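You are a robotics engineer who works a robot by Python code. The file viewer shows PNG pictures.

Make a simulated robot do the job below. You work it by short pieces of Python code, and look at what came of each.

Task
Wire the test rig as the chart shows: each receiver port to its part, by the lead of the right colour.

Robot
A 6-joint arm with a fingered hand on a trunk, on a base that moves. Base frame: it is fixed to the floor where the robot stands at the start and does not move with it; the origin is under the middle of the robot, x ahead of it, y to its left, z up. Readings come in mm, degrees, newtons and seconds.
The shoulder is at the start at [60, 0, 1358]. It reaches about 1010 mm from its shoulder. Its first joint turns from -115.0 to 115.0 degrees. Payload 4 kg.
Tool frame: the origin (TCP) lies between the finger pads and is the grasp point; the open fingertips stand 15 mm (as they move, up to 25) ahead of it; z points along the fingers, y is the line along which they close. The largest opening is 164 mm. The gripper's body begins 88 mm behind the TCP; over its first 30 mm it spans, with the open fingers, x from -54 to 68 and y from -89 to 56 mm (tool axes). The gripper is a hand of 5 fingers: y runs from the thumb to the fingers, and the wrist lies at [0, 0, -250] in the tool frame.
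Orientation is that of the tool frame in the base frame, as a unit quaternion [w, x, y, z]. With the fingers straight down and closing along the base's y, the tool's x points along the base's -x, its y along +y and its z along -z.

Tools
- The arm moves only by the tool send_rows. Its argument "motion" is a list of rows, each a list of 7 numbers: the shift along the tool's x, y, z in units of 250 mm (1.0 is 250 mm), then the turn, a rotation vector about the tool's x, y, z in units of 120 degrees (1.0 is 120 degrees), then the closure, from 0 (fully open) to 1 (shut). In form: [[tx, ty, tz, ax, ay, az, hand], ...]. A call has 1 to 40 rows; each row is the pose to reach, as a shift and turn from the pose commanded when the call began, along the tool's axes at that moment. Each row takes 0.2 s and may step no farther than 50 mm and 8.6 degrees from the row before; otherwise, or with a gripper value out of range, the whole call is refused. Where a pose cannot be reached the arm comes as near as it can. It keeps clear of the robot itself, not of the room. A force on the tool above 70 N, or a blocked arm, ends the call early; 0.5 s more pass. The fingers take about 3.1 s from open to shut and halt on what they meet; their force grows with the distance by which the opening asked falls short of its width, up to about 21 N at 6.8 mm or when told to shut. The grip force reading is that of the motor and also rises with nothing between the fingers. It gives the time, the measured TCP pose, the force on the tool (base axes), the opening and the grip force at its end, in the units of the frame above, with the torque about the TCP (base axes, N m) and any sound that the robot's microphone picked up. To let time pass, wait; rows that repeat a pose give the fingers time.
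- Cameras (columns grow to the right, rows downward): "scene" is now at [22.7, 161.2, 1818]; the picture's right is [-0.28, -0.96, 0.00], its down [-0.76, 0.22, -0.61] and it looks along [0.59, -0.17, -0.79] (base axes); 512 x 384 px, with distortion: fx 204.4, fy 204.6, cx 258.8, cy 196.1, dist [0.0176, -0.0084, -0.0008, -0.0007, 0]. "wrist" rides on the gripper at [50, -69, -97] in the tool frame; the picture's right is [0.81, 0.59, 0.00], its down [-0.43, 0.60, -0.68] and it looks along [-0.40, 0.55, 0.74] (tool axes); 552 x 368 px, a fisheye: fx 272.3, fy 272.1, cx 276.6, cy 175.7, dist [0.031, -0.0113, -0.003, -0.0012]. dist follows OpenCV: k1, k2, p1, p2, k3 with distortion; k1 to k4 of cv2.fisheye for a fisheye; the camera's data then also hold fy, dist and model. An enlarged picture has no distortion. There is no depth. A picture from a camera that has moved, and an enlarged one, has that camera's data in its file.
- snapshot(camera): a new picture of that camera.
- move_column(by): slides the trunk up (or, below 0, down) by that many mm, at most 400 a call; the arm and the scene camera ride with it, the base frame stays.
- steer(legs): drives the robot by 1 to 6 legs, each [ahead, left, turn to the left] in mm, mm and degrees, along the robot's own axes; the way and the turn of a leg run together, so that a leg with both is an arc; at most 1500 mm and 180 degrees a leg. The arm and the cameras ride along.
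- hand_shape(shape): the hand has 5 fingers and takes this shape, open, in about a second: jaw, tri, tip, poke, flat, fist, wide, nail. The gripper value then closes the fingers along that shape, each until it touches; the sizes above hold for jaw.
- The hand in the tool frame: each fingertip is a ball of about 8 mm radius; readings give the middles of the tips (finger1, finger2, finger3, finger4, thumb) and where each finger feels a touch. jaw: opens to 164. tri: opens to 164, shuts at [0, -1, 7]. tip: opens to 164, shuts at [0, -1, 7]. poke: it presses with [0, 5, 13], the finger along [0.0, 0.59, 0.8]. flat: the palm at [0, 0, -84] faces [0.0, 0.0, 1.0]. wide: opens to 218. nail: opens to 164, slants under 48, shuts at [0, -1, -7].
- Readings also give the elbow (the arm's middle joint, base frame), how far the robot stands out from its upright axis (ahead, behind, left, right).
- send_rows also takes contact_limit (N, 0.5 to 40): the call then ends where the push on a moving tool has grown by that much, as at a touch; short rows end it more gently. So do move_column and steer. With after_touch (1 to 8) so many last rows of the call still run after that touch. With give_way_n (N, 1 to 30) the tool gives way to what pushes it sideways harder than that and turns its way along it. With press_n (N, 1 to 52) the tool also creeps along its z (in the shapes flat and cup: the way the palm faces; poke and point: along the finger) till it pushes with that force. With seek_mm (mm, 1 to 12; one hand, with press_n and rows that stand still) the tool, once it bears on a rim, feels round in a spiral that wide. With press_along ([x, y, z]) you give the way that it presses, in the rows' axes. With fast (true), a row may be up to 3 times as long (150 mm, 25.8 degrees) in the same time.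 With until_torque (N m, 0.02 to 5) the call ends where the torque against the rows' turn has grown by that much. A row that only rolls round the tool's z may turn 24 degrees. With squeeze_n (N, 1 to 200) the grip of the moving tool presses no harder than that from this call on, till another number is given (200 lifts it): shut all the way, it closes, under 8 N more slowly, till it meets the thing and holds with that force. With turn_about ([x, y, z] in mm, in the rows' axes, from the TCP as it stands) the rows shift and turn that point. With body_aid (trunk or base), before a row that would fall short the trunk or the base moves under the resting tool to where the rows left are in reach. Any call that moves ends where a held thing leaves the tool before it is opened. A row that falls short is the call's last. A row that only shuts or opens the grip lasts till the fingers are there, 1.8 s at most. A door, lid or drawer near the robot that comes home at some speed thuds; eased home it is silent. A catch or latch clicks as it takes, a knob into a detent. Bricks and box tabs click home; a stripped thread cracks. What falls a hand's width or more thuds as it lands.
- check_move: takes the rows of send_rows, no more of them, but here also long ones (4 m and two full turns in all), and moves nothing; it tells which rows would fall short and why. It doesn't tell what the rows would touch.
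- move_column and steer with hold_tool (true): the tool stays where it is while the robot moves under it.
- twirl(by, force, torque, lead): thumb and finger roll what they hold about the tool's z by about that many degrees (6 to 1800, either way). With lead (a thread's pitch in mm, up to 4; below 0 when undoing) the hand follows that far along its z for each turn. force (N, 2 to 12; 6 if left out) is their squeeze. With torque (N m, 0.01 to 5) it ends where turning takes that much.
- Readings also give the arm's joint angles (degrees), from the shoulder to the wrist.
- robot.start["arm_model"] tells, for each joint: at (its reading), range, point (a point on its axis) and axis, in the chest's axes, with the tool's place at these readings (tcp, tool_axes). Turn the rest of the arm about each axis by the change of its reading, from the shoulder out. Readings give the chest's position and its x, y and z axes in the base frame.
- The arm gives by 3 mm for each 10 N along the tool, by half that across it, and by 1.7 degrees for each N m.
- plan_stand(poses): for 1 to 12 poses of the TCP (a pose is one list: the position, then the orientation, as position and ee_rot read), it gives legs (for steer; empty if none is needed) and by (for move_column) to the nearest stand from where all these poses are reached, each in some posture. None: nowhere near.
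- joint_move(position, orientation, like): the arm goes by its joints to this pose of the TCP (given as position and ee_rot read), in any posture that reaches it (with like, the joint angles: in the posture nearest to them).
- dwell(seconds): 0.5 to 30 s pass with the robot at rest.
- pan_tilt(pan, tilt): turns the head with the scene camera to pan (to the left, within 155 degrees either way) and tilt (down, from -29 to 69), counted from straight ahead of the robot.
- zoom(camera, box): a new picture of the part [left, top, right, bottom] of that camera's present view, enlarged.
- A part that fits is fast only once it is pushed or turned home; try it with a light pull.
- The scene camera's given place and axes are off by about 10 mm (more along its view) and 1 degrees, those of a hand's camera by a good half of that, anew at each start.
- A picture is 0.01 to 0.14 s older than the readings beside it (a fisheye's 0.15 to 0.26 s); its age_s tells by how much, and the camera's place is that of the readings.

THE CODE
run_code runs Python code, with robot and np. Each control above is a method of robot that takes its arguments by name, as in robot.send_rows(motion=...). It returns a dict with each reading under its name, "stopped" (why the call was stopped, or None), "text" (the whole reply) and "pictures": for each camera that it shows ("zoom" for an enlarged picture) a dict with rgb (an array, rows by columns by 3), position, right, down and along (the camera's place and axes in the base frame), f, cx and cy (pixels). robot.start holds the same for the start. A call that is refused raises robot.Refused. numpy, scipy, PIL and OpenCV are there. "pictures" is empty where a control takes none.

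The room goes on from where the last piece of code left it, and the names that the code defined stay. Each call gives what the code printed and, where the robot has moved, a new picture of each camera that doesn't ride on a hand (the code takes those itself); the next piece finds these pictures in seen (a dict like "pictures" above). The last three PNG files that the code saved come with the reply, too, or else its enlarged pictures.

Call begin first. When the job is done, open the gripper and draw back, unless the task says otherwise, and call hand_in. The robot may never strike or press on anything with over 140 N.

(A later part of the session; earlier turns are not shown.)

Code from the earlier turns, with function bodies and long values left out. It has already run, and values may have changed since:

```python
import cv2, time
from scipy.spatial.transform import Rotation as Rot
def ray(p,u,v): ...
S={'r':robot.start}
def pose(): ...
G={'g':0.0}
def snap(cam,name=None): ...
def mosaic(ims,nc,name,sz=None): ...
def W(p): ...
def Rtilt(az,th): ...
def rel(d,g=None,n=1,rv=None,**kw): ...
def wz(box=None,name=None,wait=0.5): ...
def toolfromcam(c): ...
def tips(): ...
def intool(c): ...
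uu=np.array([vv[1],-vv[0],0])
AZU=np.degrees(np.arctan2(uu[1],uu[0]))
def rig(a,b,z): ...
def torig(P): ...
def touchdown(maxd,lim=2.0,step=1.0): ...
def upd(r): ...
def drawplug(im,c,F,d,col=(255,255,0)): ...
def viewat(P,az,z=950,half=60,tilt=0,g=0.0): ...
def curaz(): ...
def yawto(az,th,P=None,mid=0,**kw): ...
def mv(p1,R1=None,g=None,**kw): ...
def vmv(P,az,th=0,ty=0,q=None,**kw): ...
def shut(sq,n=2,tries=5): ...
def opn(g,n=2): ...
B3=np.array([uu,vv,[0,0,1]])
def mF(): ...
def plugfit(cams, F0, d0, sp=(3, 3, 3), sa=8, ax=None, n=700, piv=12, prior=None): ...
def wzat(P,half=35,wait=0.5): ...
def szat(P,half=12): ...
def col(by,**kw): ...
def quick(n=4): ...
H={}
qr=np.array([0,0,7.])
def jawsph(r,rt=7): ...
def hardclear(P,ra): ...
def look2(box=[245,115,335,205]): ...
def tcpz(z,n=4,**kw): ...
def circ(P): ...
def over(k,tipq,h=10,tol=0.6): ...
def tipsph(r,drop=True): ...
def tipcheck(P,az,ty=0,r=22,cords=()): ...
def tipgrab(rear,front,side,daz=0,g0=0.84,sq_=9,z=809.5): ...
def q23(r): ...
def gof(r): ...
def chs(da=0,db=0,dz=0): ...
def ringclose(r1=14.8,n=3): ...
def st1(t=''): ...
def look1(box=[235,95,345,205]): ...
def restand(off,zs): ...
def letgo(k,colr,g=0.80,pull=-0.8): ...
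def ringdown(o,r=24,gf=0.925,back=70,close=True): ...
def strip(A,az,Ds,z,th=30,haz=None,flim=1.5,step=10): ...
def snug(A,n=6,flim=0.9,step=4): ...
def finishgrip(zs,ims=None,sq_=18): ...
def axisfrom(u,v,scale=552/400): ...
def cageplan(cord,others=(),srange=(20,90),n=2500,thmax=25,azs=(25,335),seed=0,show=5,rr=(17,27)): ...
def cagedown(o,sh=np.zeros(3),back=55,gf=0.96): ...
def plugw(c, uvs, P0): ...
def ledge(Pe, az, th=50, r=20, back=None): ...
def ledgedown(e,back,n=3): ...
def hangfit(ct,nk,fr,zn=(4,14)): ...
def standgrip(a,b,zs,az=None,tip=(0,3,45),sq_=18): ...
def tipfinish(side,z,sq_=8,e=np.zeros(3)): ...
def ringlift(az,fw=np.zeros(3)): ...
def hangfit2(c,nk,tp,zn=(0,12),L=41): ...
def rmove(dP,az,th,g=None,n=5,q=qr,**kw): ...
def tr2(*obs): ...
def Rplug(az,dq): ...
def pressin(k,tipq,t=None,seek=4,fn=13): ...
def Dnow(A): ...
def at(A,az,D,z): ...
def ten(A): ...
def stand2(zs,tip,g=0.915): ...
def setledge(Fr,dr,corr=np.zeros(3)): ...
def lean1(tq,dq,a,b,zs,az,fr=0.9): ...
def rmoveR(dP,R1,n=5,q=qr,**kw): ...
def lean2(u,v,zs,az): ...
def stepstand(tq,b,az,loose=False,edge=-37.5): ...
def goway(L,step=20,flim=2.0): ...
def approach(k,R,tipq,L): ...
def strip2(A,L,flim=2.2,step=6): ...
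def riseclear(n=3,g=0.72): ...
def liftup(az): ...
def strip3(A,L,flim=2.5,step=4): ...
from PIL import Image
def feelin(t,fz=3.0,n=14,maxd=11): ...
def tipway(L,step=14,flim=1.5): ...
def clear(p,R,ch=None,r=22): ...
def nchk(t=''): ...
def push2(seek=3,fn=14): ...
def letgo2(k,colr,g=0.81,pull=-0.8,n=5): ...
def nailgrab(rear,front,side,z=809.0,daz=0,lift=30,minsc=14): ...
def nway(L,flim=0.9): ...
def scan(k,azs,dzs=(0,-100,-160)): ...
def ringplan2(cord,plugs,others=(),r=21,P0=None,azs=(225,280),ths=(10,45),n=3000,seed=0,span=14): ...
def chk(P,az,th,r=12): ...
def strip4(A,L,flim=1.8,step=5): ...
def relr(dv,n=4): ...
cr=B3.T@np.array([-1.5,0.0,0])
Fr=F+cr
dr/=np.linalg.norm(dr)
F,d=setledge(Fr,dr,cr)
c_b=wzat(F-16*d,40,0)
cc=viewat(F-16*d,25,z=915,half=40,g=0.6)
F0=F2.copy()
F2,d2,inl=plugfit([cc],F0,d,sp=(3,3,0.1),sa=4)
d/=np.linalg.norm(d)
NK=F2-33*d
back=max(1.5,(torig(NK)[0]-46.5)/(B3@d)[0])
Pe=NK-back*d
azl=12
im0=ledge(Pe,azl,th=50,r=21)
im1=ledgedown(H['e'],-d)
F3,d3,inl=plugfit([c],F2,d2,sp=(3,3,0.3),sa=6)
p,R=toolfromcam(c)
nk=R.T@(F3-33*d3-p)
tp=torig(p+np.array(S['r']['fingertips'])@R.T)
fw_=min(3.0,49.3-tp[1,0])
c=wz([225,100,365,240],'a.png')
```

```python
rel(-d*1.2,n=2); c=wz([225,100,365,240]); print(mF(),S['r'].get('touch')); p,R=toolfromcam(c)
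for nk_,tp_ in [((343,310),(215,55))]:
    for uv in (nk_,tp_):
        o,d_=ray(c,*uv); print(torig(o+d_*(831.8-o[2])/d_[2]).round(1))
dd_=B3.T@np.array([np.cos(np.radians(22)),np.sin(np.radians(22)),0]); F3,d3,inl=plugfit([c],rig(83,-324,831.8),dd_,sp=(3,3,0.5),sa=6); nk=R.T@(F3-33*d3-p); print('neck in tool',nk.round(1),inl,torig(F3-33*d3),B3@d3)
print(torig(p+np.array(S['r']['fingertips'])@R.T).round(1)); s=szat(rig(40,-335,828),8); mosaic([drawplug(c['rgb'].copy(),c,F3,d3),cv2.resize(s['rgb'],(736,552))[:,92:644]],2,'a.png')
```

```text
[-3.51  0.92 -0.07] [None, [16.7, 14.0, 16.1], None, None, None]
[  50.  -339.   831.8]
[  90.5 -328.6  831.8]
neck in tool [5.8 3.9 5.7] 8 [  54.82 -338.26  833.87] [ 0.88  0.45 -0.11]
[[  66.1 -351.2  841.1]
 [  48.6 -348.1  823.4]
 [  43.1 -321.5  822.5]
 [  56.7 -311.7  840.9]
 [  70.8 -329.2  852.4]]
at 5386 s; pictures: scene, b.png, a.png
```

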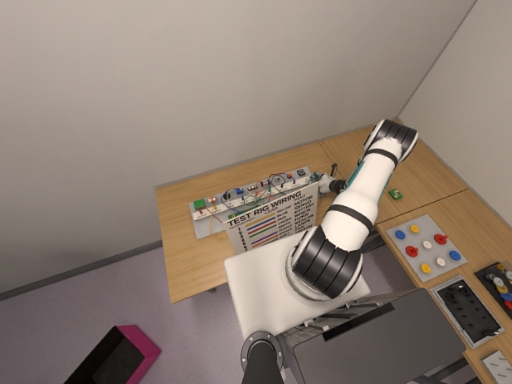

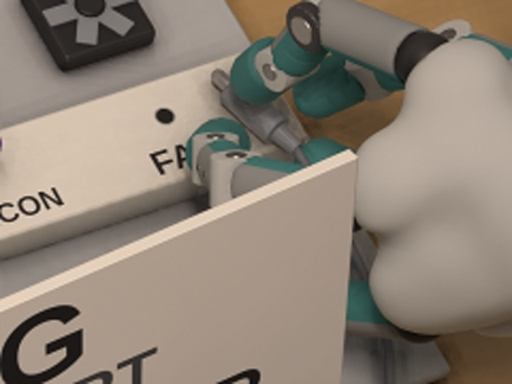

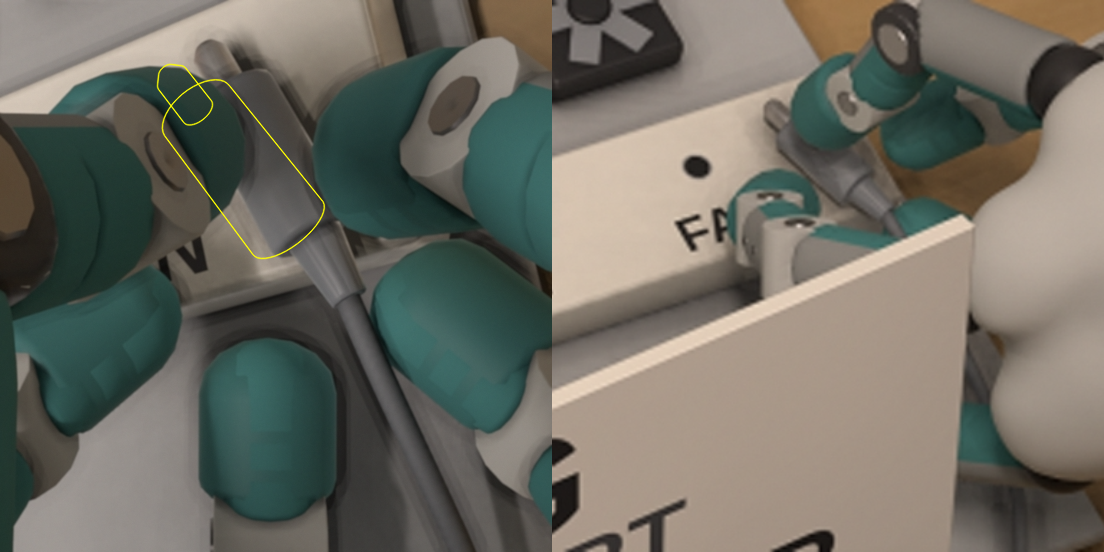

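```python
rel(-uu*1.8+[0,0,-1.0],n=2); print(mF(),S['r'].get('touch'),torig(tips())[[1,2]].round(1))
ims=[]; R=pose()[1]; r0=90-83*G['g']; upd(robot.send_rows(motion=[[0,0,0,0,0,0,G['g']]],squeeze_n=3))
rel(R@(q23(r0)-q23(13.5))+[0,0,1.8]+B3.T@np.array([0.5,-1.0,0]),g=gof(13.5),n=4); upd(robot.dwell(seconds=0.5)); st1('closed'); print(mF()); ims.append(wz([235,95,345,205],wait=0)['rgb'])
relr(d*0.5+[0,0,8]); relr(d*4+[0,0,4]); st1('forward'); print(mF()); ims.append(wz([235,95,345,205],wait=0)['rgb'])
mosaic(ims,2,'a.png')
```

```text
[-0.23 -0.28 -0.16] None [[  47.4 -348.6  820.5]
 [  42.4 -322.7  820.6]]
closed None 13.9 0.1 [None, None, None, None, [-0.3, -10.3, 11.1]] [[8.9, 12.0, 5.9], [0.4, -15.1, 6.2]]
[-0.12 -0.18  1.42]
forward None 13.5 0.1 None [[8.9, 12.0, 5.9], [0.4, -15.1, 6.2]]
[-0.04 -0.05 -0.55]
at 5393 s; pictures: scene, a.png
```

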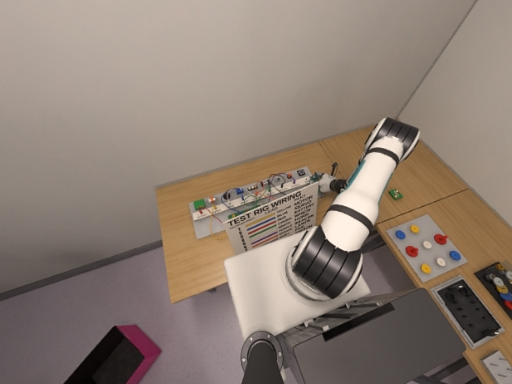

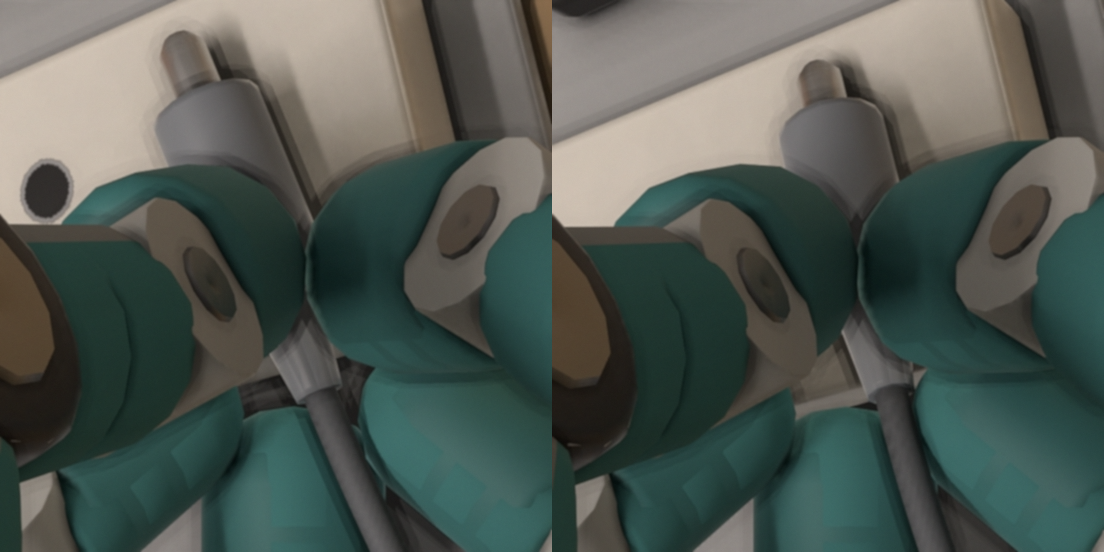

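```python
upd(robot.send_rows(motion=[[0,0,0,0,0,0,0.94]]*2,squeeze_n=3)); G['g']=0.94; st1(); ims=[]
relr(d*5+[0,0,10],5); ims.append(wz([235,95,345,205])['rgb']); relr(d*6+[0,0,25.],6); ims.append(wz([235,95,345,205])['rgb'])
P=pose()[0]+pose()[1]@qr
for dz,th in ((12,25),(18,0)):
    for tr in range(3):
        if not vmv(P+[0,0,dz],azl,th,0,qr,astep=4)['stopped']: break
st1('upright'); c=wz([235,95,345,205],wait=1.0); ims.append(c['rgb']); ims.append(W(snap('wrist'))['rgb'][:,92:460])
mosaic(ims,2,'a.png',(552,552)); print(torig(pose()[0]),S['heard'])
```

```text
None 10.9 0.0 None [[8.0, 10.4, 5.7], [0.2, -13.1, 6.1]]
upright None 10.6 0.0 None [[7.5, 10.2, 6.3], [0.2, -13.1, 6.1]]
[  68.92 -330.26  903.2 ] None
at 5403 s; pictures: scene, a.png
```

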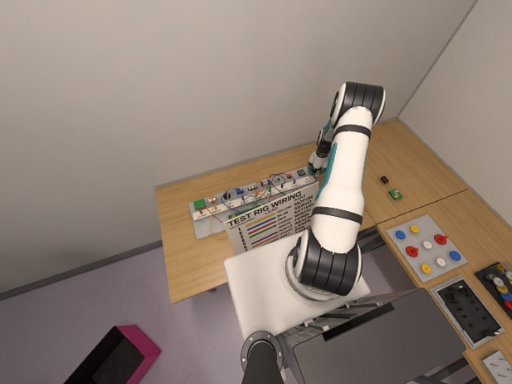

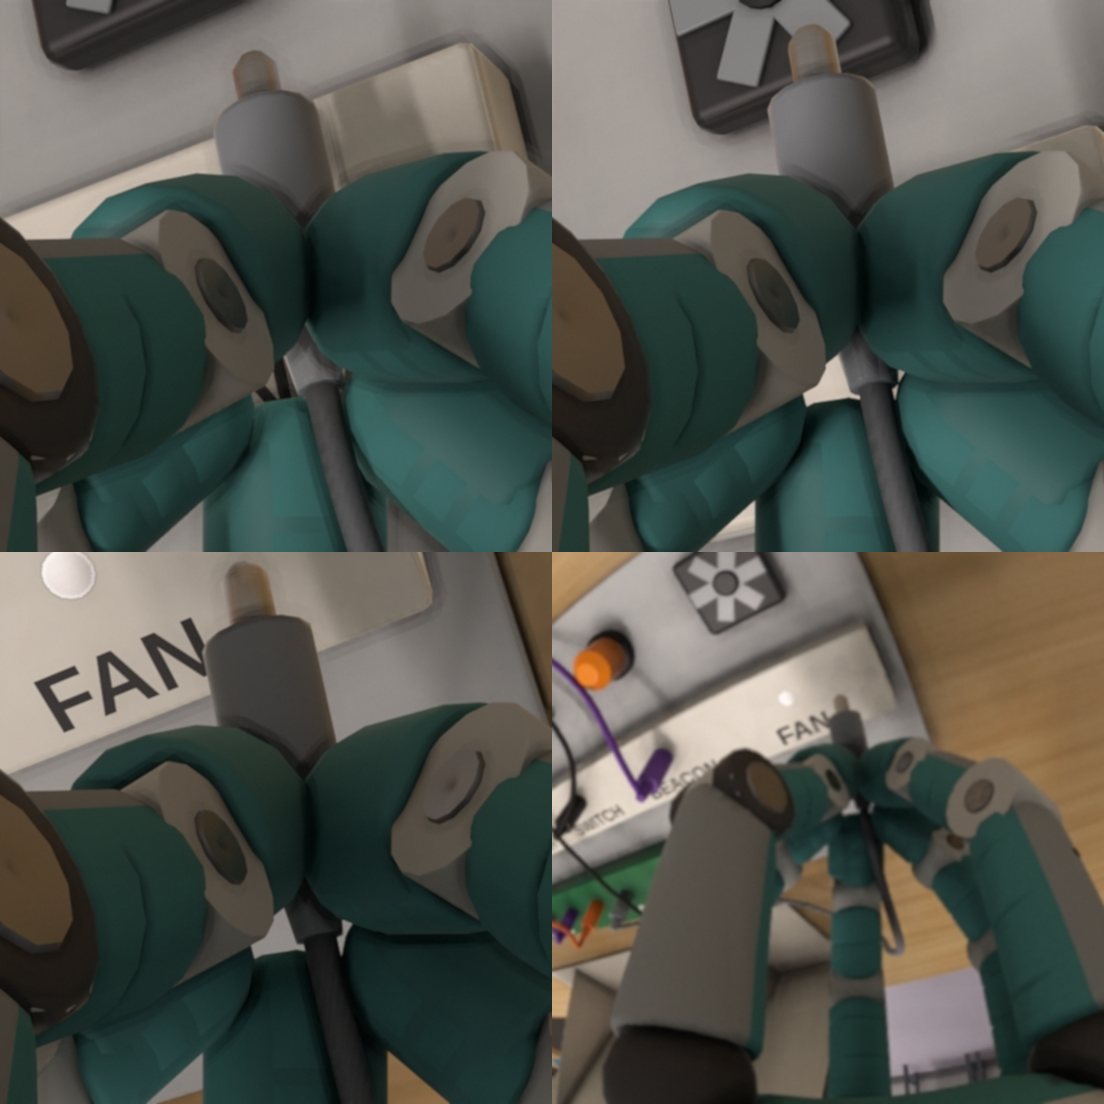

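```python
c=wz([230,80,350,200]); ct=intool(c); F_,d_,inl=plugfit([ct],np.array([6,-22,26.]),np.array([0.2,-0.68,0.7]),sp=(3,4,4),sa=10); print(F_.round(1),d_.round(2),inl,'tip',(F_+9*d_).round(1),'neck',(F_-33*d_).round(1))
Image.fromarray(drawplug(c['rgb'].copy(),ct,F_,d_)).save('a.png')
c1=wz([235,95,345,205],wait=0); out=hangfit2(c1,(318,385),(245,12),zn=(0,10),L=42)
```

```text
[  7.9 -18.1  32.1] [ 0.19 -0.57  0.8 ] 22 tip [  9.6 -23.2  39.3] neck [1.6 0.7 5.7]
neck [ 3.6 -2.6  0. ] tip [ 11.2 -25.   34.7] d [ 0.18 -0.53  0.83] | world tip [  94.1 -335.2  868.3] dir [ 0.56 -0.07 -0.83]
neck [ 2.7 -1.1  2. ] tip [ 10.8 -24.6  35.9] d [ 0.19 -0.56  0.81] | world tip [  93.6 -335.   867.2] dir [ 0.59 -0.07 -0.81]
neck [1.9 0.4 4. ] tip [ 10.6 -24.2  36.9] d [ 0.21 -0.59  0.78] | world tip [  93.1 -334.8  866.1] dir [ 0.62 -0.08 -0.78]
neck [1.  1.9 6. ] tip [ 10.3 -23.8  37.9] d [ 0.22 -0.61  0.76] | world tip [  92.7 -334.6  865.2] dir [ 0.65 -0.09 -0.76]
neck [0.1 3.5 8. ] tip [ 10.1 -23.5  38.6] d [ 0.24 -0.64  0.73] | world tip [  92.4 -334.5  864.4] dir [ 0.68 -0.1  -0.73]
neck [-0.7  5.  10. ] tip [ 10.  -23.3  39.1] d [ 0.26 -0.67  0.69] | world tip [  92.2 -334.4  863.9] dir [ 0.71 -0.11 -0.69]
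at 5403 s; pictures: scene, a.png
```

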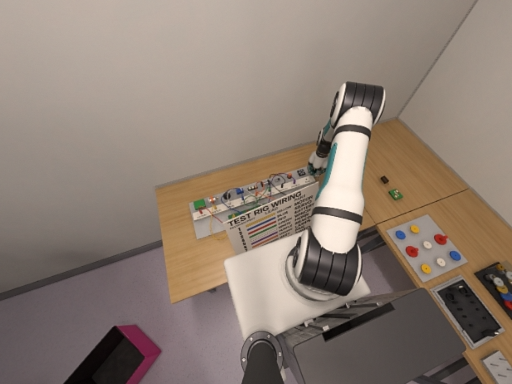

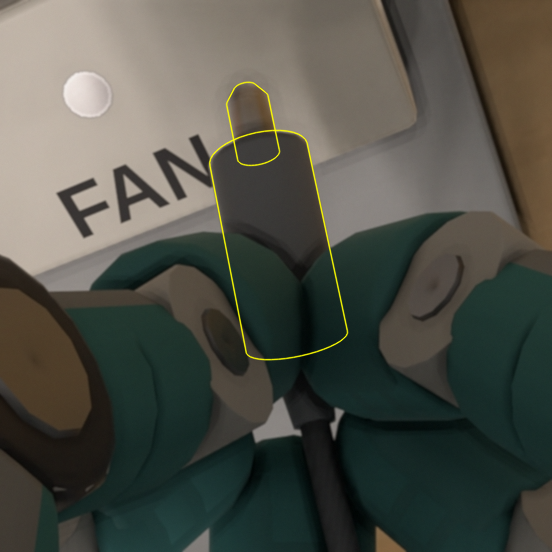

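```python
tq=np.array([10,-23.6,38.3])
vmv(rig(30,-330,858),15,0,0,tq,step=10); vmv(rig(-46,-322,840),20,0,0,tq,step=10); vmv(rig(-46,-322,818),20,0,0,tq,step=8); st1()
c=wz([220,70,360,210],wait=1.0); ct=intool(c); F_,d_,inl=plugfit([ct],F_,d_,sp=(4,4,4),sa=12); p,R=toolfromcam(c); print(F_.round(1),d_.round(2),inl,'tip',(F_+9*d_).round(1),'neck',(F_-33*d_).round(1),'world',torig(p+R@(F_+9*d_)),B3@R@d_)
w=W(snap('wrist')); mosaic([drawplug(c['rgb'].copy(),ct,F_,d_),w['rgb'][:,92:460]],2,'a.png',(552,552))
```

```text
None 10.6 0.0 None [[7.5, 10.2, 6.3], [0.2, -13.1, 6.1]]
[  8.1 -18.6  31. ] [ 0.18 -0.57  0.8 ] 22 tip [  9.8 -23.7  38.2] neck [2.2 0.2 4.5] world [ -47.35 -319.6   817.29] [ 0.59  0.02 -0.8 ]
at 5410 s; pictures: scene, a.png
```

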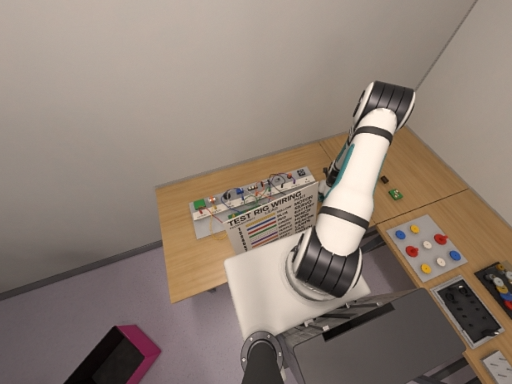

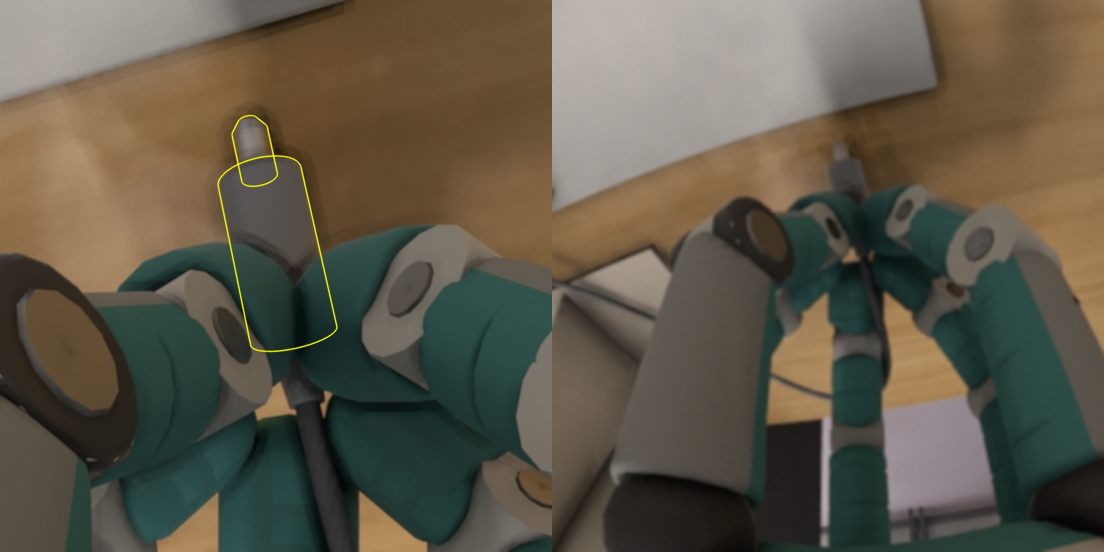

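```python
Tw=p+R@(F_+9*d_); tgt=rig(-38.3,torig(Tw)[1],803.2); e=tgt-Tw
rel([e[0]*0.5,e[1]*0.5,e[2]+3],n=5); rel([e[0]*0.5,e[1]*0.5,-3],n=4); print(mF()); ims=[wz([220,70,360,210])['rgb']]
p,R=pose(); ring=p+R@qr; ax_=(tgt-ring)/np.linalg.norm(tgt-ring); print(B3@ax_,np.linalg.norm(tgt-ring))
cr_=np.cross(R[:,2],ax_); R1=Rot.from_rotvec(cr_/np.linalg.norm(cr_)*np.arcsin(np.linalg.norm(cr_))).as_matrix()@R; print(clear(ring-R1@qr,R1,r=12))
Rm=Rot.from_rotvec(cr_/np.linalg.norm(cr_)*np.arcsin(np.linalg.norm(cr_))*0.5).as_matrix()@R
for Rk in (Rm,R1):
    mv(ring-Rk@qr,Rk,step=4,astep=3); print(mF(),S['r'].get('touch')); c=wz([220,70,360,210]); ims.append(c['rgb'])
mosaic(ims,3,'a.png',(500,500))
```

```text
[-0.44  0.02  1.93]
[ 0.62 -0.04 -0.78] 40.07840825007741
{'q': array([ 61.,  69., 113., 126.,  40., -27.]), 'm': 33.8, 'chart': 39.0, 'wall': 400.0, 'table': 19.2}
[-0.37 -0.02 -0.18] None
[-0.35 -0.28 -0.08] [None, [3.8, 5.5, 7.3], [-2.2, 6.9, 7.2], None, None]
at 5420 s; pictures: scene, a.png
```

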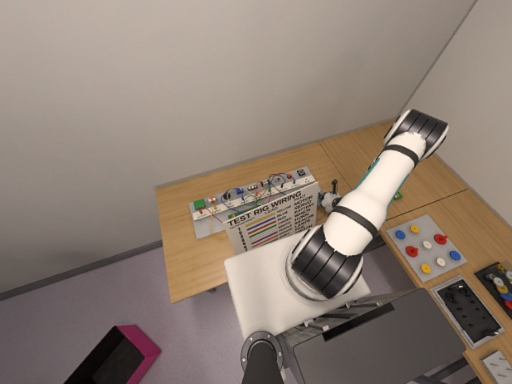

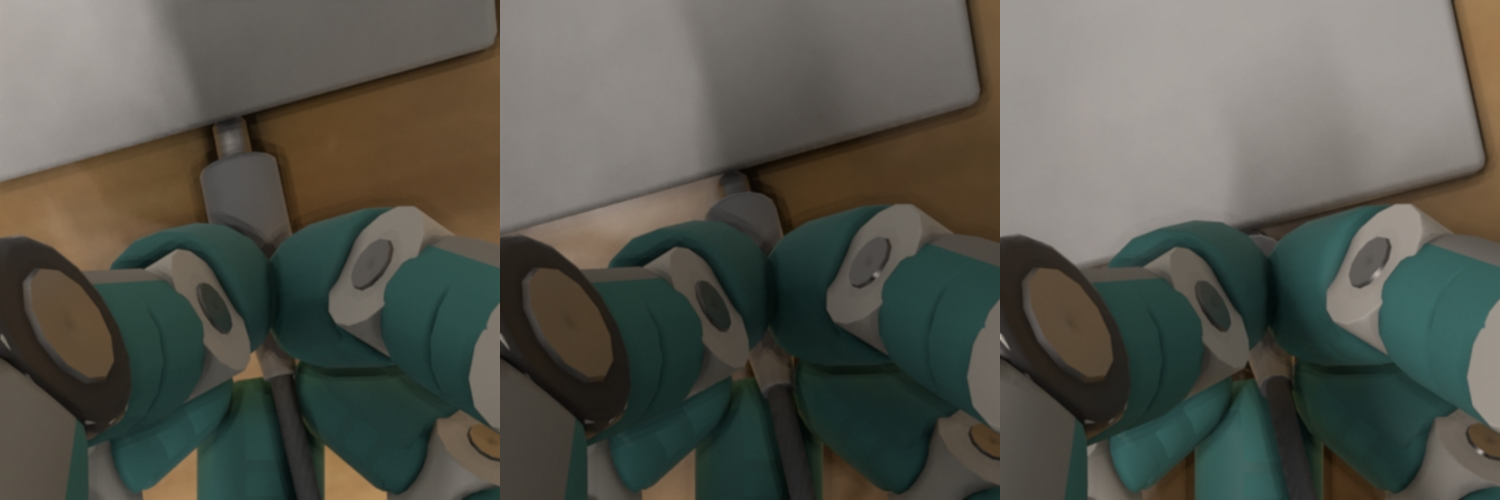

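```python
import inspect
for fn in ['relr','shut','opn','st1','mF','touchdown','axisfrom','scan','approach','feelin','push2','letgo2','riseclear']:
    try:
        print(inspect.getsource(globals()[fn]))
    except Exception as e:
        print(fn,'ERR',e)
```

```text
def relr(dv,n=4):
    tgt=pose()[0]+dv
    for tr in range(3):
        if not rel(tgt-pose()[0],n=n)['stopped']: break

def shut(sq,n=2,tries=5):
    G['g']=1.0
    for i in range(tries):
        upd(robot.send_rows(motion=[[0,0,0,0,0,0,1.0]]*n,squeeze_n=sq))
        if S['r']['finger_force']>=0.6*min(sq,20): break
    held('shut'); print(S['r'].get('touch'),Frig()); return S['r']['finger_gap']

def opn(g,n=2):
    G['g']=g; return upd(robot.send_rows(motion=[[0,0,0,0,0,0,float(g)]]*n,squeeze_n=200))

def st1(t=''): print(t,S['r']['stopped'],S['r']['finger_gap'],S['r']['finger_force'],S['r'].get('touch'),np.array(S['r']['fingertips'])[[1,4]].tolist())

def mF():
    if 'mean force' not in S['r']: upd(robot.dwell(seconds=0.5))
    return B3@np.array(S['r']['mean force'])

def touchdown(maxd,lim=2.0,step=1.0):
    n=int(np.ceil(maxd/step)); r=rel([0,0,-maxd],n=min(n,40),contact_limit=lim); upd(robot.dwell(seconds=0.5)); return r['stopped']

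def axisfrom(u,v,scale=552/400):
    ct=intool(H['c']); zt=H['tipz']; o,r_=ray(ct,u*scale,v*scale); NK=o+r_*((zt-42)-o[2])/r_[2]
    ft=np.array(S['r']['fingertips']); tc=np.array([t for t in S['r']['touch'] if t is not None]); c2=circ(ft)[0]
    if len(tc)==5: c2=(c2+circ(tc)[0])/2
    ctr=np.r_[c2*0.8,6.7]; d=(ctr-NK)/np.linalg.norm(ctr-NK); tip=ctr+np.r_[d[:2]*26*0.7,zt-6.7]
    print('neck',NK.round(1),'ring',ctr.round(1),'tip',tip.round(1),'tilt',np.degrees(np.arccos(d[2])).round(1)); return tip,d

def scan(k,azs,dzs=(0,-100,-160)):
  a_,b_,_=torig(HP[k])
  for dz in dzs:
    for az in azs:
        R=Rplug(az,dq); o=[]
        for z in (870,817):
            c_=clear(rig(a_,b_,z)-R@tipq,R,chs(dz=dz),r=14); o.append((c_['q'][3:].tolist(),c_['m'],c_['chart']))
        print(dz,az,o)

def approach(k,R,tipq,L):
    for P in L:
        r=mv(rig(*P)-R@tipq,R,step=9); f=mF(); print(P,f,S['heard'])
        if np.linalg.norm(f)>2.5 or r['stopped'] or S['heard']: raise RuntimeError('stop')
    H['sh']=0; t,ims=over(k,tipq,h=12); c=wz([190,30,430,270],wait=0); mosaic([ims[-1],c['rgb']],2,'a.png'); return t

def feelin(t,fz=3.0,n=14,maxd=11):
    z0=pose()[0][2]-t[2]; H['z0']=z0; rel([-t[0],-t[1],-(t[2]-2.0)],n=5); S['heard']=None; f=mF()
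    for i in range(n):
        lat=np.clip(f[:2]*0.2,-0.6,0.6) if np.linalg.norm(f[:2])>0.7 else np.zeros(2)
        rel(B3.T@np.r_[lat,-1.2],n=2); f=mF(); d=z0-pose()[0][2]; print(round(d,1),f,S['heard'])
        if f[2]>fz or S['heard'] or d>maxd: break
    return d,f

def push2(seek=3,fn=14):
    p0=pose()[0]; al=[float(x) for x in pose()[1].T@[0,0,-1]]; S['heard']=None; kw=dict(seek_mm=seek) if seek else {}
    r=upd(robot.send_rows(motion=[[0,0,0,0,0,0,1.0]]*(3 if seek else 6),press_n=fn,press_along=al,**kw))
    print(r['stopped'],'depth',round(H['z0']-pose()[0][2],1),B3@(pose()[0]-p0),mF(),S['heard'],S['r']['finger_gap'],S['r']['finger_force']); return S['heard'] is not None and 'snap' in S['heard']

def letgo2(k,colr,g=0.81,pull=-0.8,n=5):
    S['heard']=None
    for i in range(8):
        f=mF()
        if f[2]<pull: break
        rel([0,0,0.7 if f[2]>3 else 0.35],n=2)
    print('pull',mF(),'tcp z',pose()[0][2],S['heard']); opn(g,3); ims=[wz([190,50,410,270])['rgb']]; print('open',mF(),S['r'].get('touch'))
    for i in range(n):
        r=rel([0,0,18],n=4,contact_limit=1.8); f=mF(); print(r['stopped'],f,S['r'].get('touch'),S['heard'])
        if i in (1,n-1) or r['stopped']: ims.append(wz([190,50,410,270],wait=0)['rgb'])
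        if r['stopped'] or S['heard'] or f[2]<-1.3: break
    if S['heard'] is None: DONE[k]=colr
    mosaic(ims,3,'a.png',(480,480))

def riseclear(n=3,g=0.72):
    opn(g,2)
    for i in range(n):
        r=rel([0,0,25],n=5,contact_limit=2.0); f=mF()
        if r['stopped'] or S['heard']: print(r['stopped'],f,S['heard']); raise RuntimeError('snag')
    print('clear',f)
at 5420 s; pictures: none, as the robot has not moved
```

```python
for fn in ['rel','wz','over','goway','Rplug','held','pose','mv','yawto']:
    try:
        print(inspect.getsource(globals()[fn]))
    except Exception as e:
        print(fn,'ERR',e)
print(torig(pose()[0]),ax_,torig(ring),torig(tgt),pose()[1][:,2],G)
st1('now')
c=wz([190,30,430,270]); c2=robot.snapshot(camera='wrist')['pictures']['wrist']
mosaic([c['rgb'],c2['rgb']],2,'a.png')
```

```text
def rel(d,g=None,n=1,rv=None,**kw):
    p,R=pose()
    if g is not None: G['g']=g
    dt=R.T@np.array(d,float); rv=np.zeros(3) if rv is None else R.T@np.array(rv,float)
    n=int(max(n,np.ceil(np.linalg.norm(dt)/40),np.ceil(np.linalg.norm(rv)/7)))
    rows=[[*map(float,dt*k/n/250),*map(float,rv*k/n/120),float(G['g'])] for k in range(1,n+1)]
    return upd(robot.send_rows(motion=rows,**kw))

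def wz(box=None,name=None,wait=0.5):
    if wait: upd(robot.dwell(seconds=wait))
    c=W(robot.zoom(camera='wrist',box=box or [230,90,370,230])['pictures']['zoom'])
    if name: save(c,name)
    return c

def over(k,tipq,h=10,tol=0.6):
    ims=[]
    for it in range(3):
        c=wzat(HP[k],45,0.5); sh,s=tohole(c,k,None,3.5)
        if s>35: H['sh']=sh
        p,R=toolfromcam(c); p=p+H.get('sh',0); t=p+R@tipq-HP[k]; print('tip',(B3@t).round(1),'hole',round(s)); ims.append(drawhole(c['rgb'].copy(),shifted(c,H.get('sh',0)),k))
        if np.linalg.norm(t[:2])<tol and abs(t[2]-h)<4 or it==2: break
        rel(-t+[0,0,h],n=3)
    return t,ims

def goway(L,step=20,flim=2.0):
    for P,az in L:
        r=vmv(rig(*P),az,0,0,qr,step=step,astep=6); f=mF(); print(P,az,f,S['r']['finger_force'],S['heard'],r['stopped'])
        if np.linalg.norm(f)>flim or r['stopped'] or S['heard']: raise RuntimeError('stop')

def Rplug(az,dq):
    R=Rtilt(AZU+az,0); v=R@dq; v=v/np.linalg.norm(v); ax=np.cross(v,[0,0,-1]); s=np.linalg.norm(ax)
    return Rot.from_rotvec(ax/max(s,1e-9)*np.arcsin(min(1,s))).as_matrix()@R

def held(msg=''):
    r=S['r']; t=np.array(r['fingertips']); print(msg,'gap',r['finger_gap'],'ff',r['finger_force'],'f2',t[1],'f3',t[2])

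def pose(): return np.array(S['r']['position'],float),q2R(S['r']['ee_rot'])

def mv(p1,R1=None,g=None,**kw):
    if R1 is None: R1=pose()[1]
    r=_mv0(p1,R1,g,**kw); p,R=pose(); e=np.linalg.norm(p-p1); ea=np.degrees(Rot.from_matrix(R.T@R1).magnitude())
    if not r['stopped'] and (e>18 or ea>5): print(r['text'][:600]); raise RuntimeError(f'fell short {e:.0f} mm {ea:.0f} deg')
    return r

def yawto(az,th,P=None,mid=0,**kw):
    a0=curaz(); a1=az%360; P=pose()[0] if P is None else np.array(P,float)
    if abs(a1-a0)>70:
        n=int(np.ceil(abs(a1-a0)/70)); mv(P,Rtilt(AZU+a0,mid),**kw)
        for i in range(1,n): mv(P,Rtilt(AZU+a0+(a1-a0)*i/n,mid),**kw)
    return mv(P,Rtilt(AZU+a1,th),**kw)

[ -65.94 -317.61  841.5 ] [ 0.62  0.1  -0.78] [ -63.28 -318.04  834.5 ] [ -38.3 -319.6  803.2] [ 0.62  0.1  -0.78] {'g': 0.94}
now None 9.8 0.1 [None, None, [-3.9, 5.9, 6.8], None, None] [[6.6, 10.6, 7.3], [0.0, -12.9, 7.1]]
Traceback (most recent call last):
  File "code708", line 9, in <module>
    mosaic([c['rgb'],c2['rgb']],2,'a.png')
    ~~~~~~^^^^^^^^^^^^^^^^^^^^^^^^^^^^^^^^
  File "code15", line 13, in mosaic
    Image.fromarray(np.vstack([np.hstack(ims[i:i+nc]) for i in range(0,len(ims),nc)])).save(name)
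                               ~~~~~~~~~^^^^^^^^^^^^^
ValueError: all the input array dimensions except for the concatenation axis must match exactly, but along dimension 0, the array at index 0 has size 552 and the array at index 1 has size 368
at 5421 s; pictures: scene, 6826_zoom.png
```

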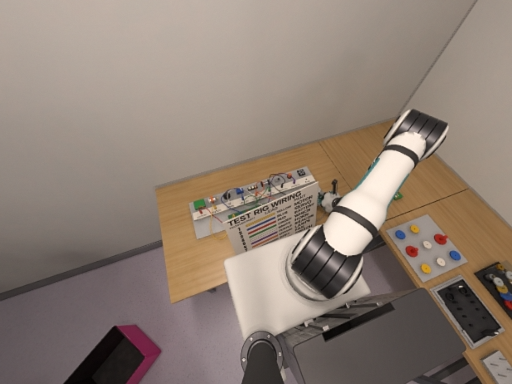

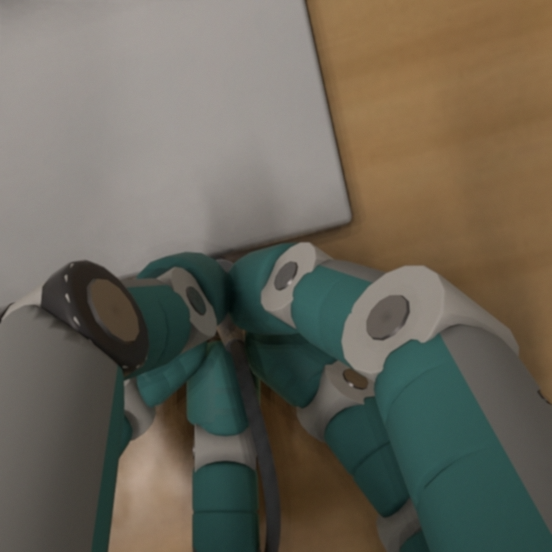

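```python
G['g']=0.917; upd(robot.send_rows(motion=[[0,0,0,0,0,0,0.917]]*2,squeeze_n=3)); st1('open'); f0=mF(); print(f0)
p0=pose()[0]; ims=[wz([230,100,350,220])['rgb']]
zt=pose()[1][:,2]
for i in range(7):
    r=rel(zt*2.0,n=2,contact_limit=2.5); f=mF(); print(i,round(float((pose()[0]-p0)@zt),1),f,r['stopped'],S['r'].get('touch'),S['heard'])
    if i in(3,6): ims.append(wz([230,100,350,220])['rgb'])
    if np.linalg.norm(f)>2.5: ims.append(wz([230,100,350,220])['rgb']); break
mosaic(ims,3,'a.png',(480,480))
```

```text
open None 13.7 0.1 None [[9.1, 11.7, 5.9], [-0.9, -14.6, 6.4]]
[-0.51 -0.01 -0.02]
0 2.8 [-0.39 -0.4   0.38] None None None
1 4.6 [-0.83  0.13  0.39] None [None, None, [-5.1, 7.4, 11.2], None, None] None
2 5.2 [-1.34  0.13  1.1 ] None [None, [4.3, 8.0, 9.0], [-4.7, 9.1, 11.0], None, None] None
3 7.4 [-1.64 -0.1   1.16] stopped in row 2: the force on the tool changed by as much as was asked; the commanded pose now lies on the row's line, as far along as the tool got [None, [5.1, 7.6, 10.2], [-4.0, 8.5, 9.0], None, None] None
4 7.3 [-1.31 -0.05  0.73] stopped in row 2: the force on the tool changed by as much as was asked; the commanded pose now lies on the row's line, as far along as the tool got [None, [4.5, 7.1, 9.7], [-3.5, 7.6, 9.2], None, None] None
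5 10.9 [-0.2  -0.31  0.04] None None None
6 13.4 [-0.49 -0.07  0.26] None None None
at 5434 s; pictures: scene, a.png
```

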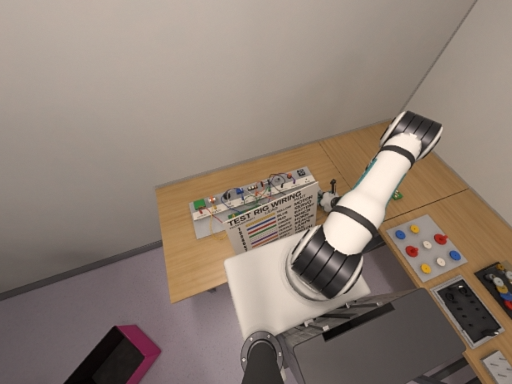

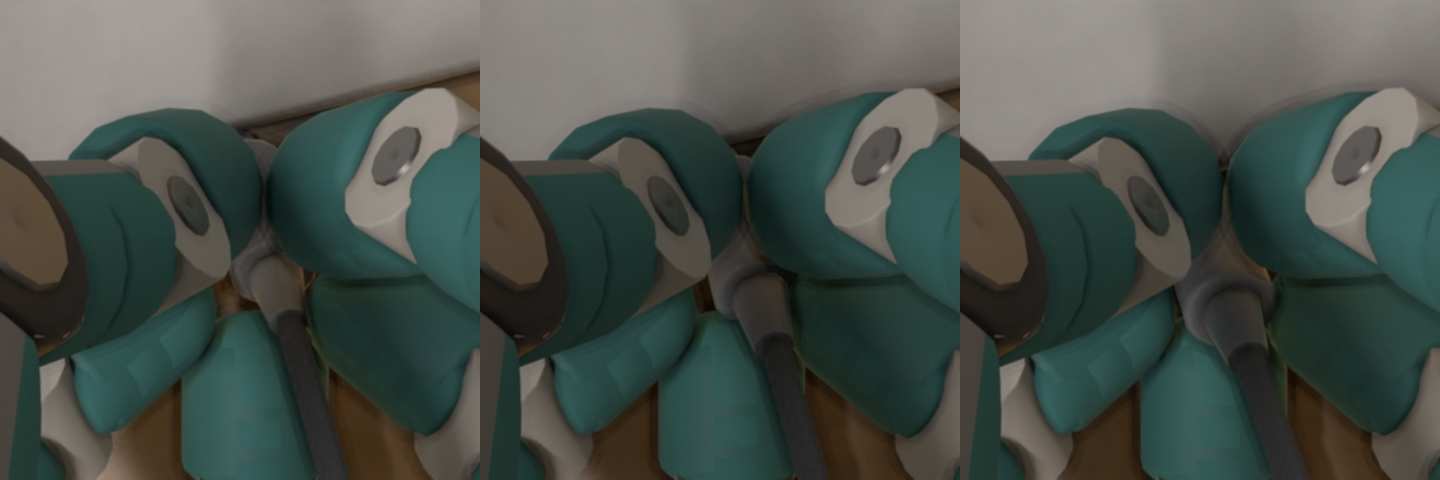

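```python
print(torig(pose()[0]), (tgt-pose()[0])@zt)
shut(18); st1('s'); print(mF())
c=wz([245,115,335,205]); mosaic([c['rgb'],wz([190,30,430,270],wait=0)['rgb']],2,'a.png',(400,400))
```

```text
[ -57.23 -318.98  831.5 ] 33.92105419223452
shut gap 4.3 ff 18.6 f2 [7.6 8.6 6.4] f3 [-7.   9.1  7.3]
[[6.2, -0.9, 5.9], [3.7, 6.3, 6.8], [-4.1, 6.3, 8.2], [-5.7, -2.3, 7.0], [-0.4, -4.6, 5.7]] [-2.48  0.36 -0.2 ]
s None 4.3 18.6 [[6.2, -0.9, 5.9], [3.7, 6.3, 6.8], [-4.1, 6.3, 8.2], [-5.7, -2.3, 7.0], [-0.4, -4.6, 5.7]] [[7.6, 8.6, 6.4], [0.2, -10.1, 6.0]]
[-1.02  0.22  0.41]
at 5436 s; pictures: scene, a.png
```

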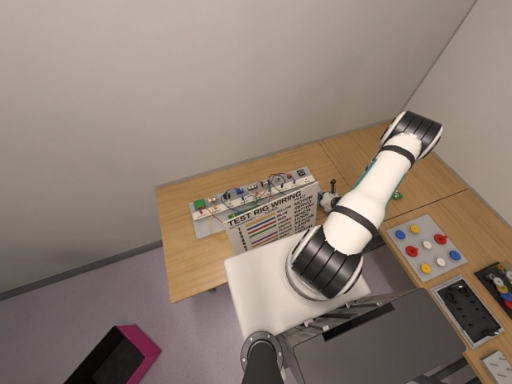

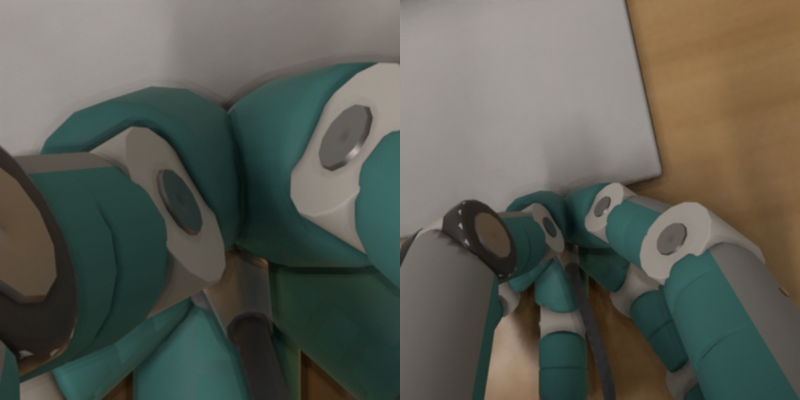

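```python
S['heard']=None
relr(B3.T@np.array([-3,0,12.]),n=4); print(mF(),S['heard']); st1()
print(curaz())
Ru=Rtilt(AZU+20,0)
for P in [(-25,-320,865)]:
    print(clear(rig(*P),Ru,chs(dz=0),r=14))
r=mv(rig(-25,-320,865),Ru,step=9); print(r['stopped'],mF(),S['heard']); st1()
c=wz([245,115,335,205]); c2=wz([120,0,488,368],wait=0)
mosaic([c['rgb'],c2['rgb']],2,'a.png',(552,552))
```

```text
[0.24 0.1  0.33] None
 None 4.2 17.8 [[5.6, -1.4, 5.8], [3.8, 6.5, 7.5], [-4.2, 5.4, 8.0], [-6.0, -2.1, 6.6], [-0.1, -5.4, 6.2]] [[7.6, 8.6, 6.4], [0.2, -10.1, 6.0]]
15.442128699443542
{'q': array([ 41.,  62.,  98.,   0.,  19., 119.]), 'm': 48.8, 'chart': 73.0, 'wall': 274.0, 'table': 50.0}
None [-0.08  0.14  0.33] None
 None 4.2 18.0 [[4.2, -1.4, 6.0], [3.7, 6.0, 7.4], [-4.2, 6.7, 8.4], [-5.3, -2.3, 7.5], [-0.3, -5.0, 6.0]] [[7.6, 8.6, 6.4], [0.8, -9.5, 6.1]]
at 5441 s; pictures: scene, a.png
```

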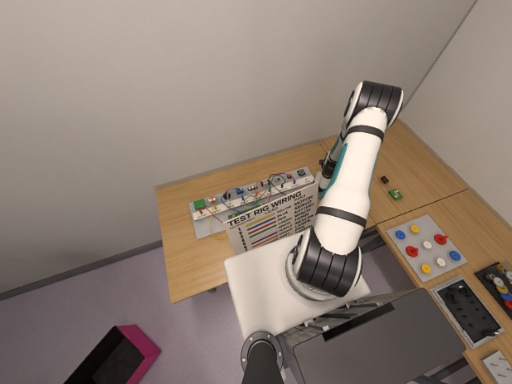

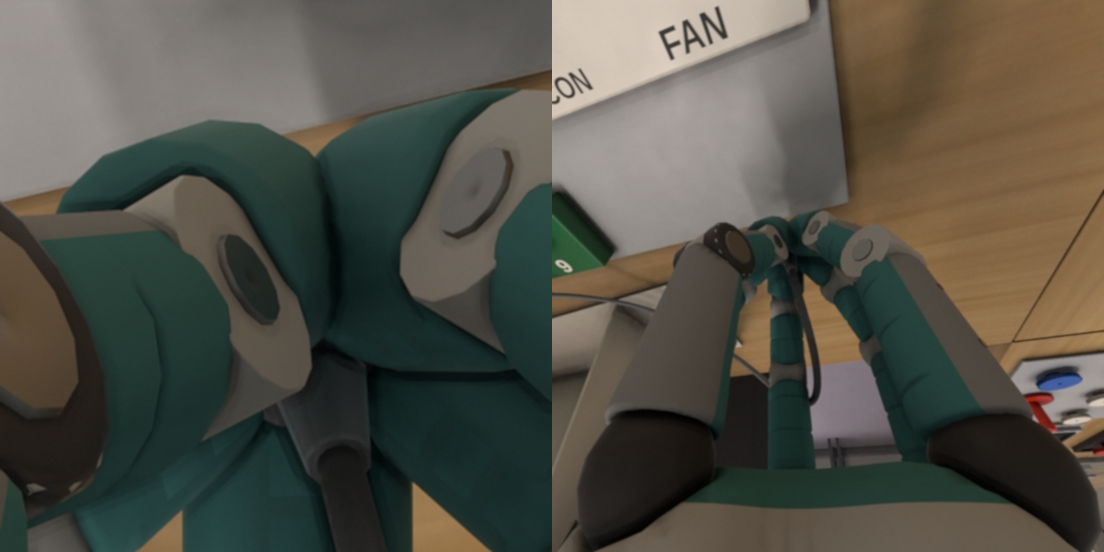

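```python
r=mv(rig(-15,-318,848),Ru,step=6); print(mF())
print(touchdown(12,lim=1.5,step=0.6)); f=mF(); print(f,pose()[0][2], pose()[0][2]-808)
zt_touch=pose()[0][2]-808
relr(np.array([0,0,15.]),n=4)
c=wz([245,115,335,205]); H['c']=c; H['tipz']=zt_touch
mosaic([c['rgb']],1,'a.png',(400,400))
tipq,dq=axisfrom(249,330); print(tipq,dq)
```

```text
[ 0.07  0.15 -0.1 ]
stopped in row 10: the force on the tool changed by as much as was asked; the commanded pose now lies on the row's line, as far along as the tool got
[-0.13  0.47  0.45] 841.9 33.89999999999998
neck [ 1.8  1.2 -8.1] ring [-0.1  0.7  6.7] tip [-2.4  0.2 33.9] tilt 7.4
[-2.39  0.19 33.9 ] [-0.13 -0.03  0.99]
at 5447 s; pictures: scene, a.png
```

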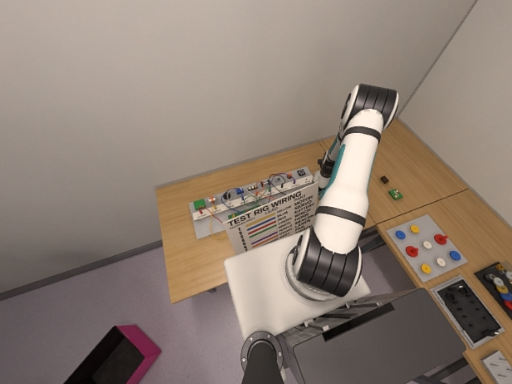

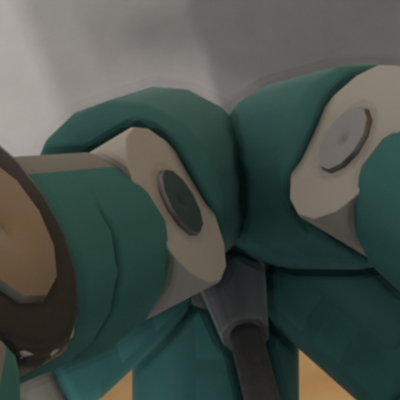

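```python
scan('FAN',(0,10,20,35),(0,))
c=wz([0,60,300,360],wait=0); c2=szat(rig(-40,-250,830),70) if False else None
mosaic([c['rgb']],1,'a.png',(700,700))
```

```text
0 0 [([-15.0, 30.0, 163.0], 8.7, 147.0), ([-16.0, 27.0, 165.0], 7.4, 123.0)]
0 10 [([-15.0, 28.0, 153.0], 18.7, 142.0), ([-16.0, 25.0, 155.0], 17.3, 119.0)]
0 20 [([-14.0, 26.0, 143.0], 29.4, 138.0), ([-15.0, 23.0, 144.0], 27.9, 115.0)]
0 35 [([-12.0, 23.0, 125.0], 46.8, 131.0), ([-13.0, 21.0, 127.0], 45.4, 109.0)]
at 5447 s; pictures: a.png
```

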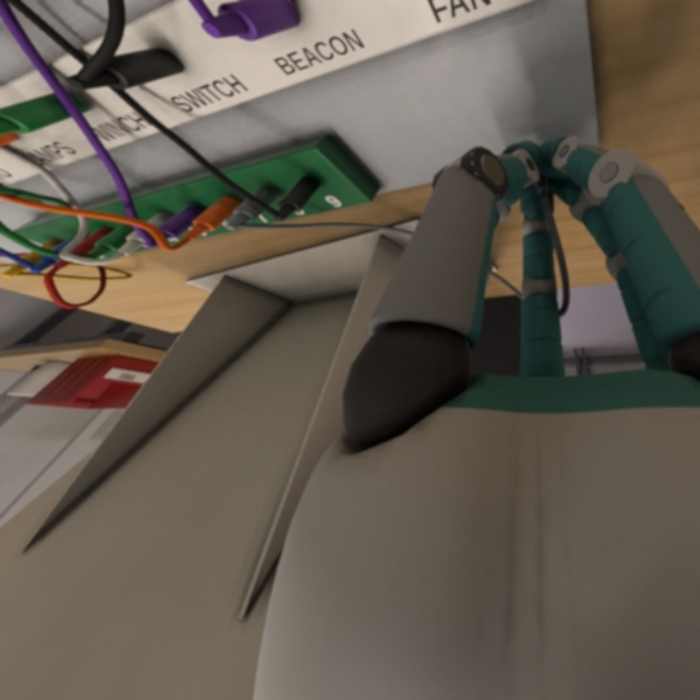

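```python
S['heard']=None
goway([((-15,-318,900),20),((40,-312,905),20),((84,-305,905),20)],step=12)
R=Rplug(20,dq)
t=approach('FAN',R,tipq,[(86,-305,860),(86,-304,841)]); print(t)
```

```text
(-15, -318, 900) 20 [-0.37 -0.33 -0.55] 17.8 None None
(40, -312, 905) 20 [-0.34 -0.29 -0.07] 18.1 None None
(84, -305, 905) 20 [-0.11 -0.18 -0.34] 18.3 None None
(86, -305, 860) [ 0.46  0.15 -0.09] None
(86, -304, 841) [ 0.27 -0.28  0.04] None
tip [-0.5  1.9 16.7] hole 69
tip [ 0.1  1.  12.8] hole 63
tip [ 0.  -1.5 11.5] hole 44
[ 0.38 -1.5  11.52]
at 5460 s; pictures: scene, a.png
```

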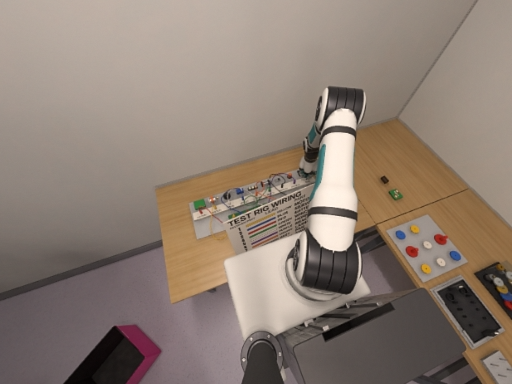

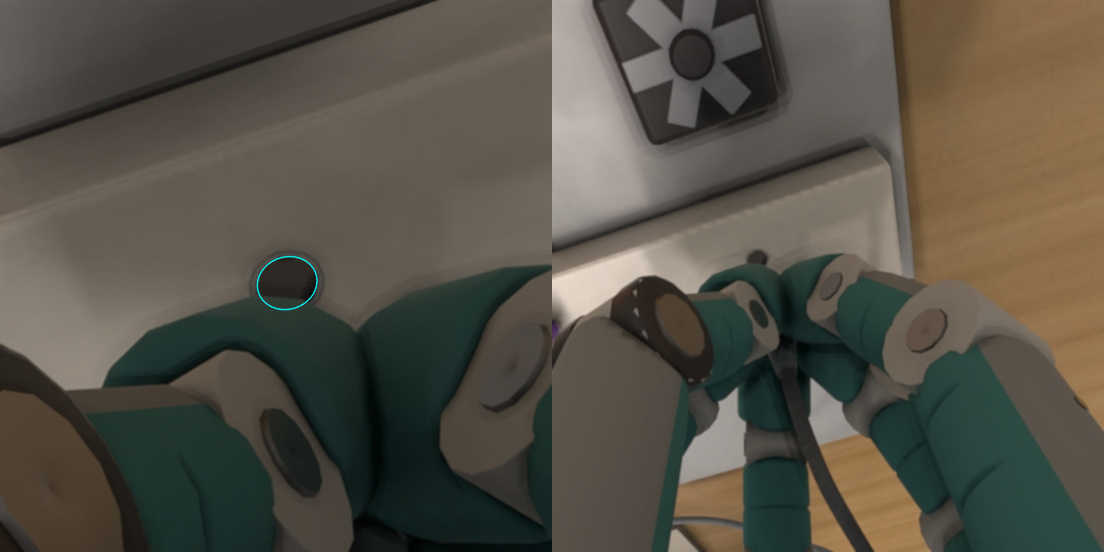

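```python
dd,f=feelin(t); print(dd,f); st1()
```

```text
0.2 [0.44 0.97 1.12] None
0.9 [1.46 0.92 2.28] None
1.5 [0.97 0.58 2.05] None
1.6 [0.56 0.43 2.56] None
2.9 [0.28 0.66 4.71] None
2.88147117214794 [0.28 0.66 4.71]
 None 3.3 18.0 [[5.3, -1.0, 5.9], [3.8, 5.6, 6.3], [-4.9, 5.4, 8.0], [-6.0, -1.8, 6.8], [0.2, -4.7, 7.0]] [[7.4, 8.5, 7.8], [0.8, -9.5, 6.1]]
at 5468 s; pictures: scene
```

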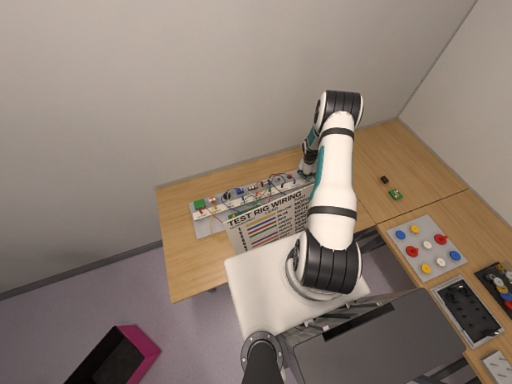

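```python
ok=push2(seek=3); print(ok); st1()
c=wz([190,50,410,270]); mosaic([c['rgb']],1,'a.png',(552,552))
```

```text
>> heard: snap
stopped in row 3: it sank and bears again, or is held from two sides; the commanded pose is now the measured one depth 8.5 [ 2.13 -1.   -5.6 ] [-0.15  0.59  6.24] heard: snap 2.9 17.8
True
 stopped in row 3: it sank and bears again, or is held from two sides; the commanded pose is now the measured one 2.9 17.8 [[4.9, -0.7, 5.9], [3.5, 5.8, 7.0], [-4.7, 5.6, 8.6], [-6.5, -2.1, 6.9], [0.1, -5.5, 6.5]] [[7.4, 8.5, 7.8], [-0.1, -9.1, 6.4]]
at 5472 s; pictures: scene, a.png
```

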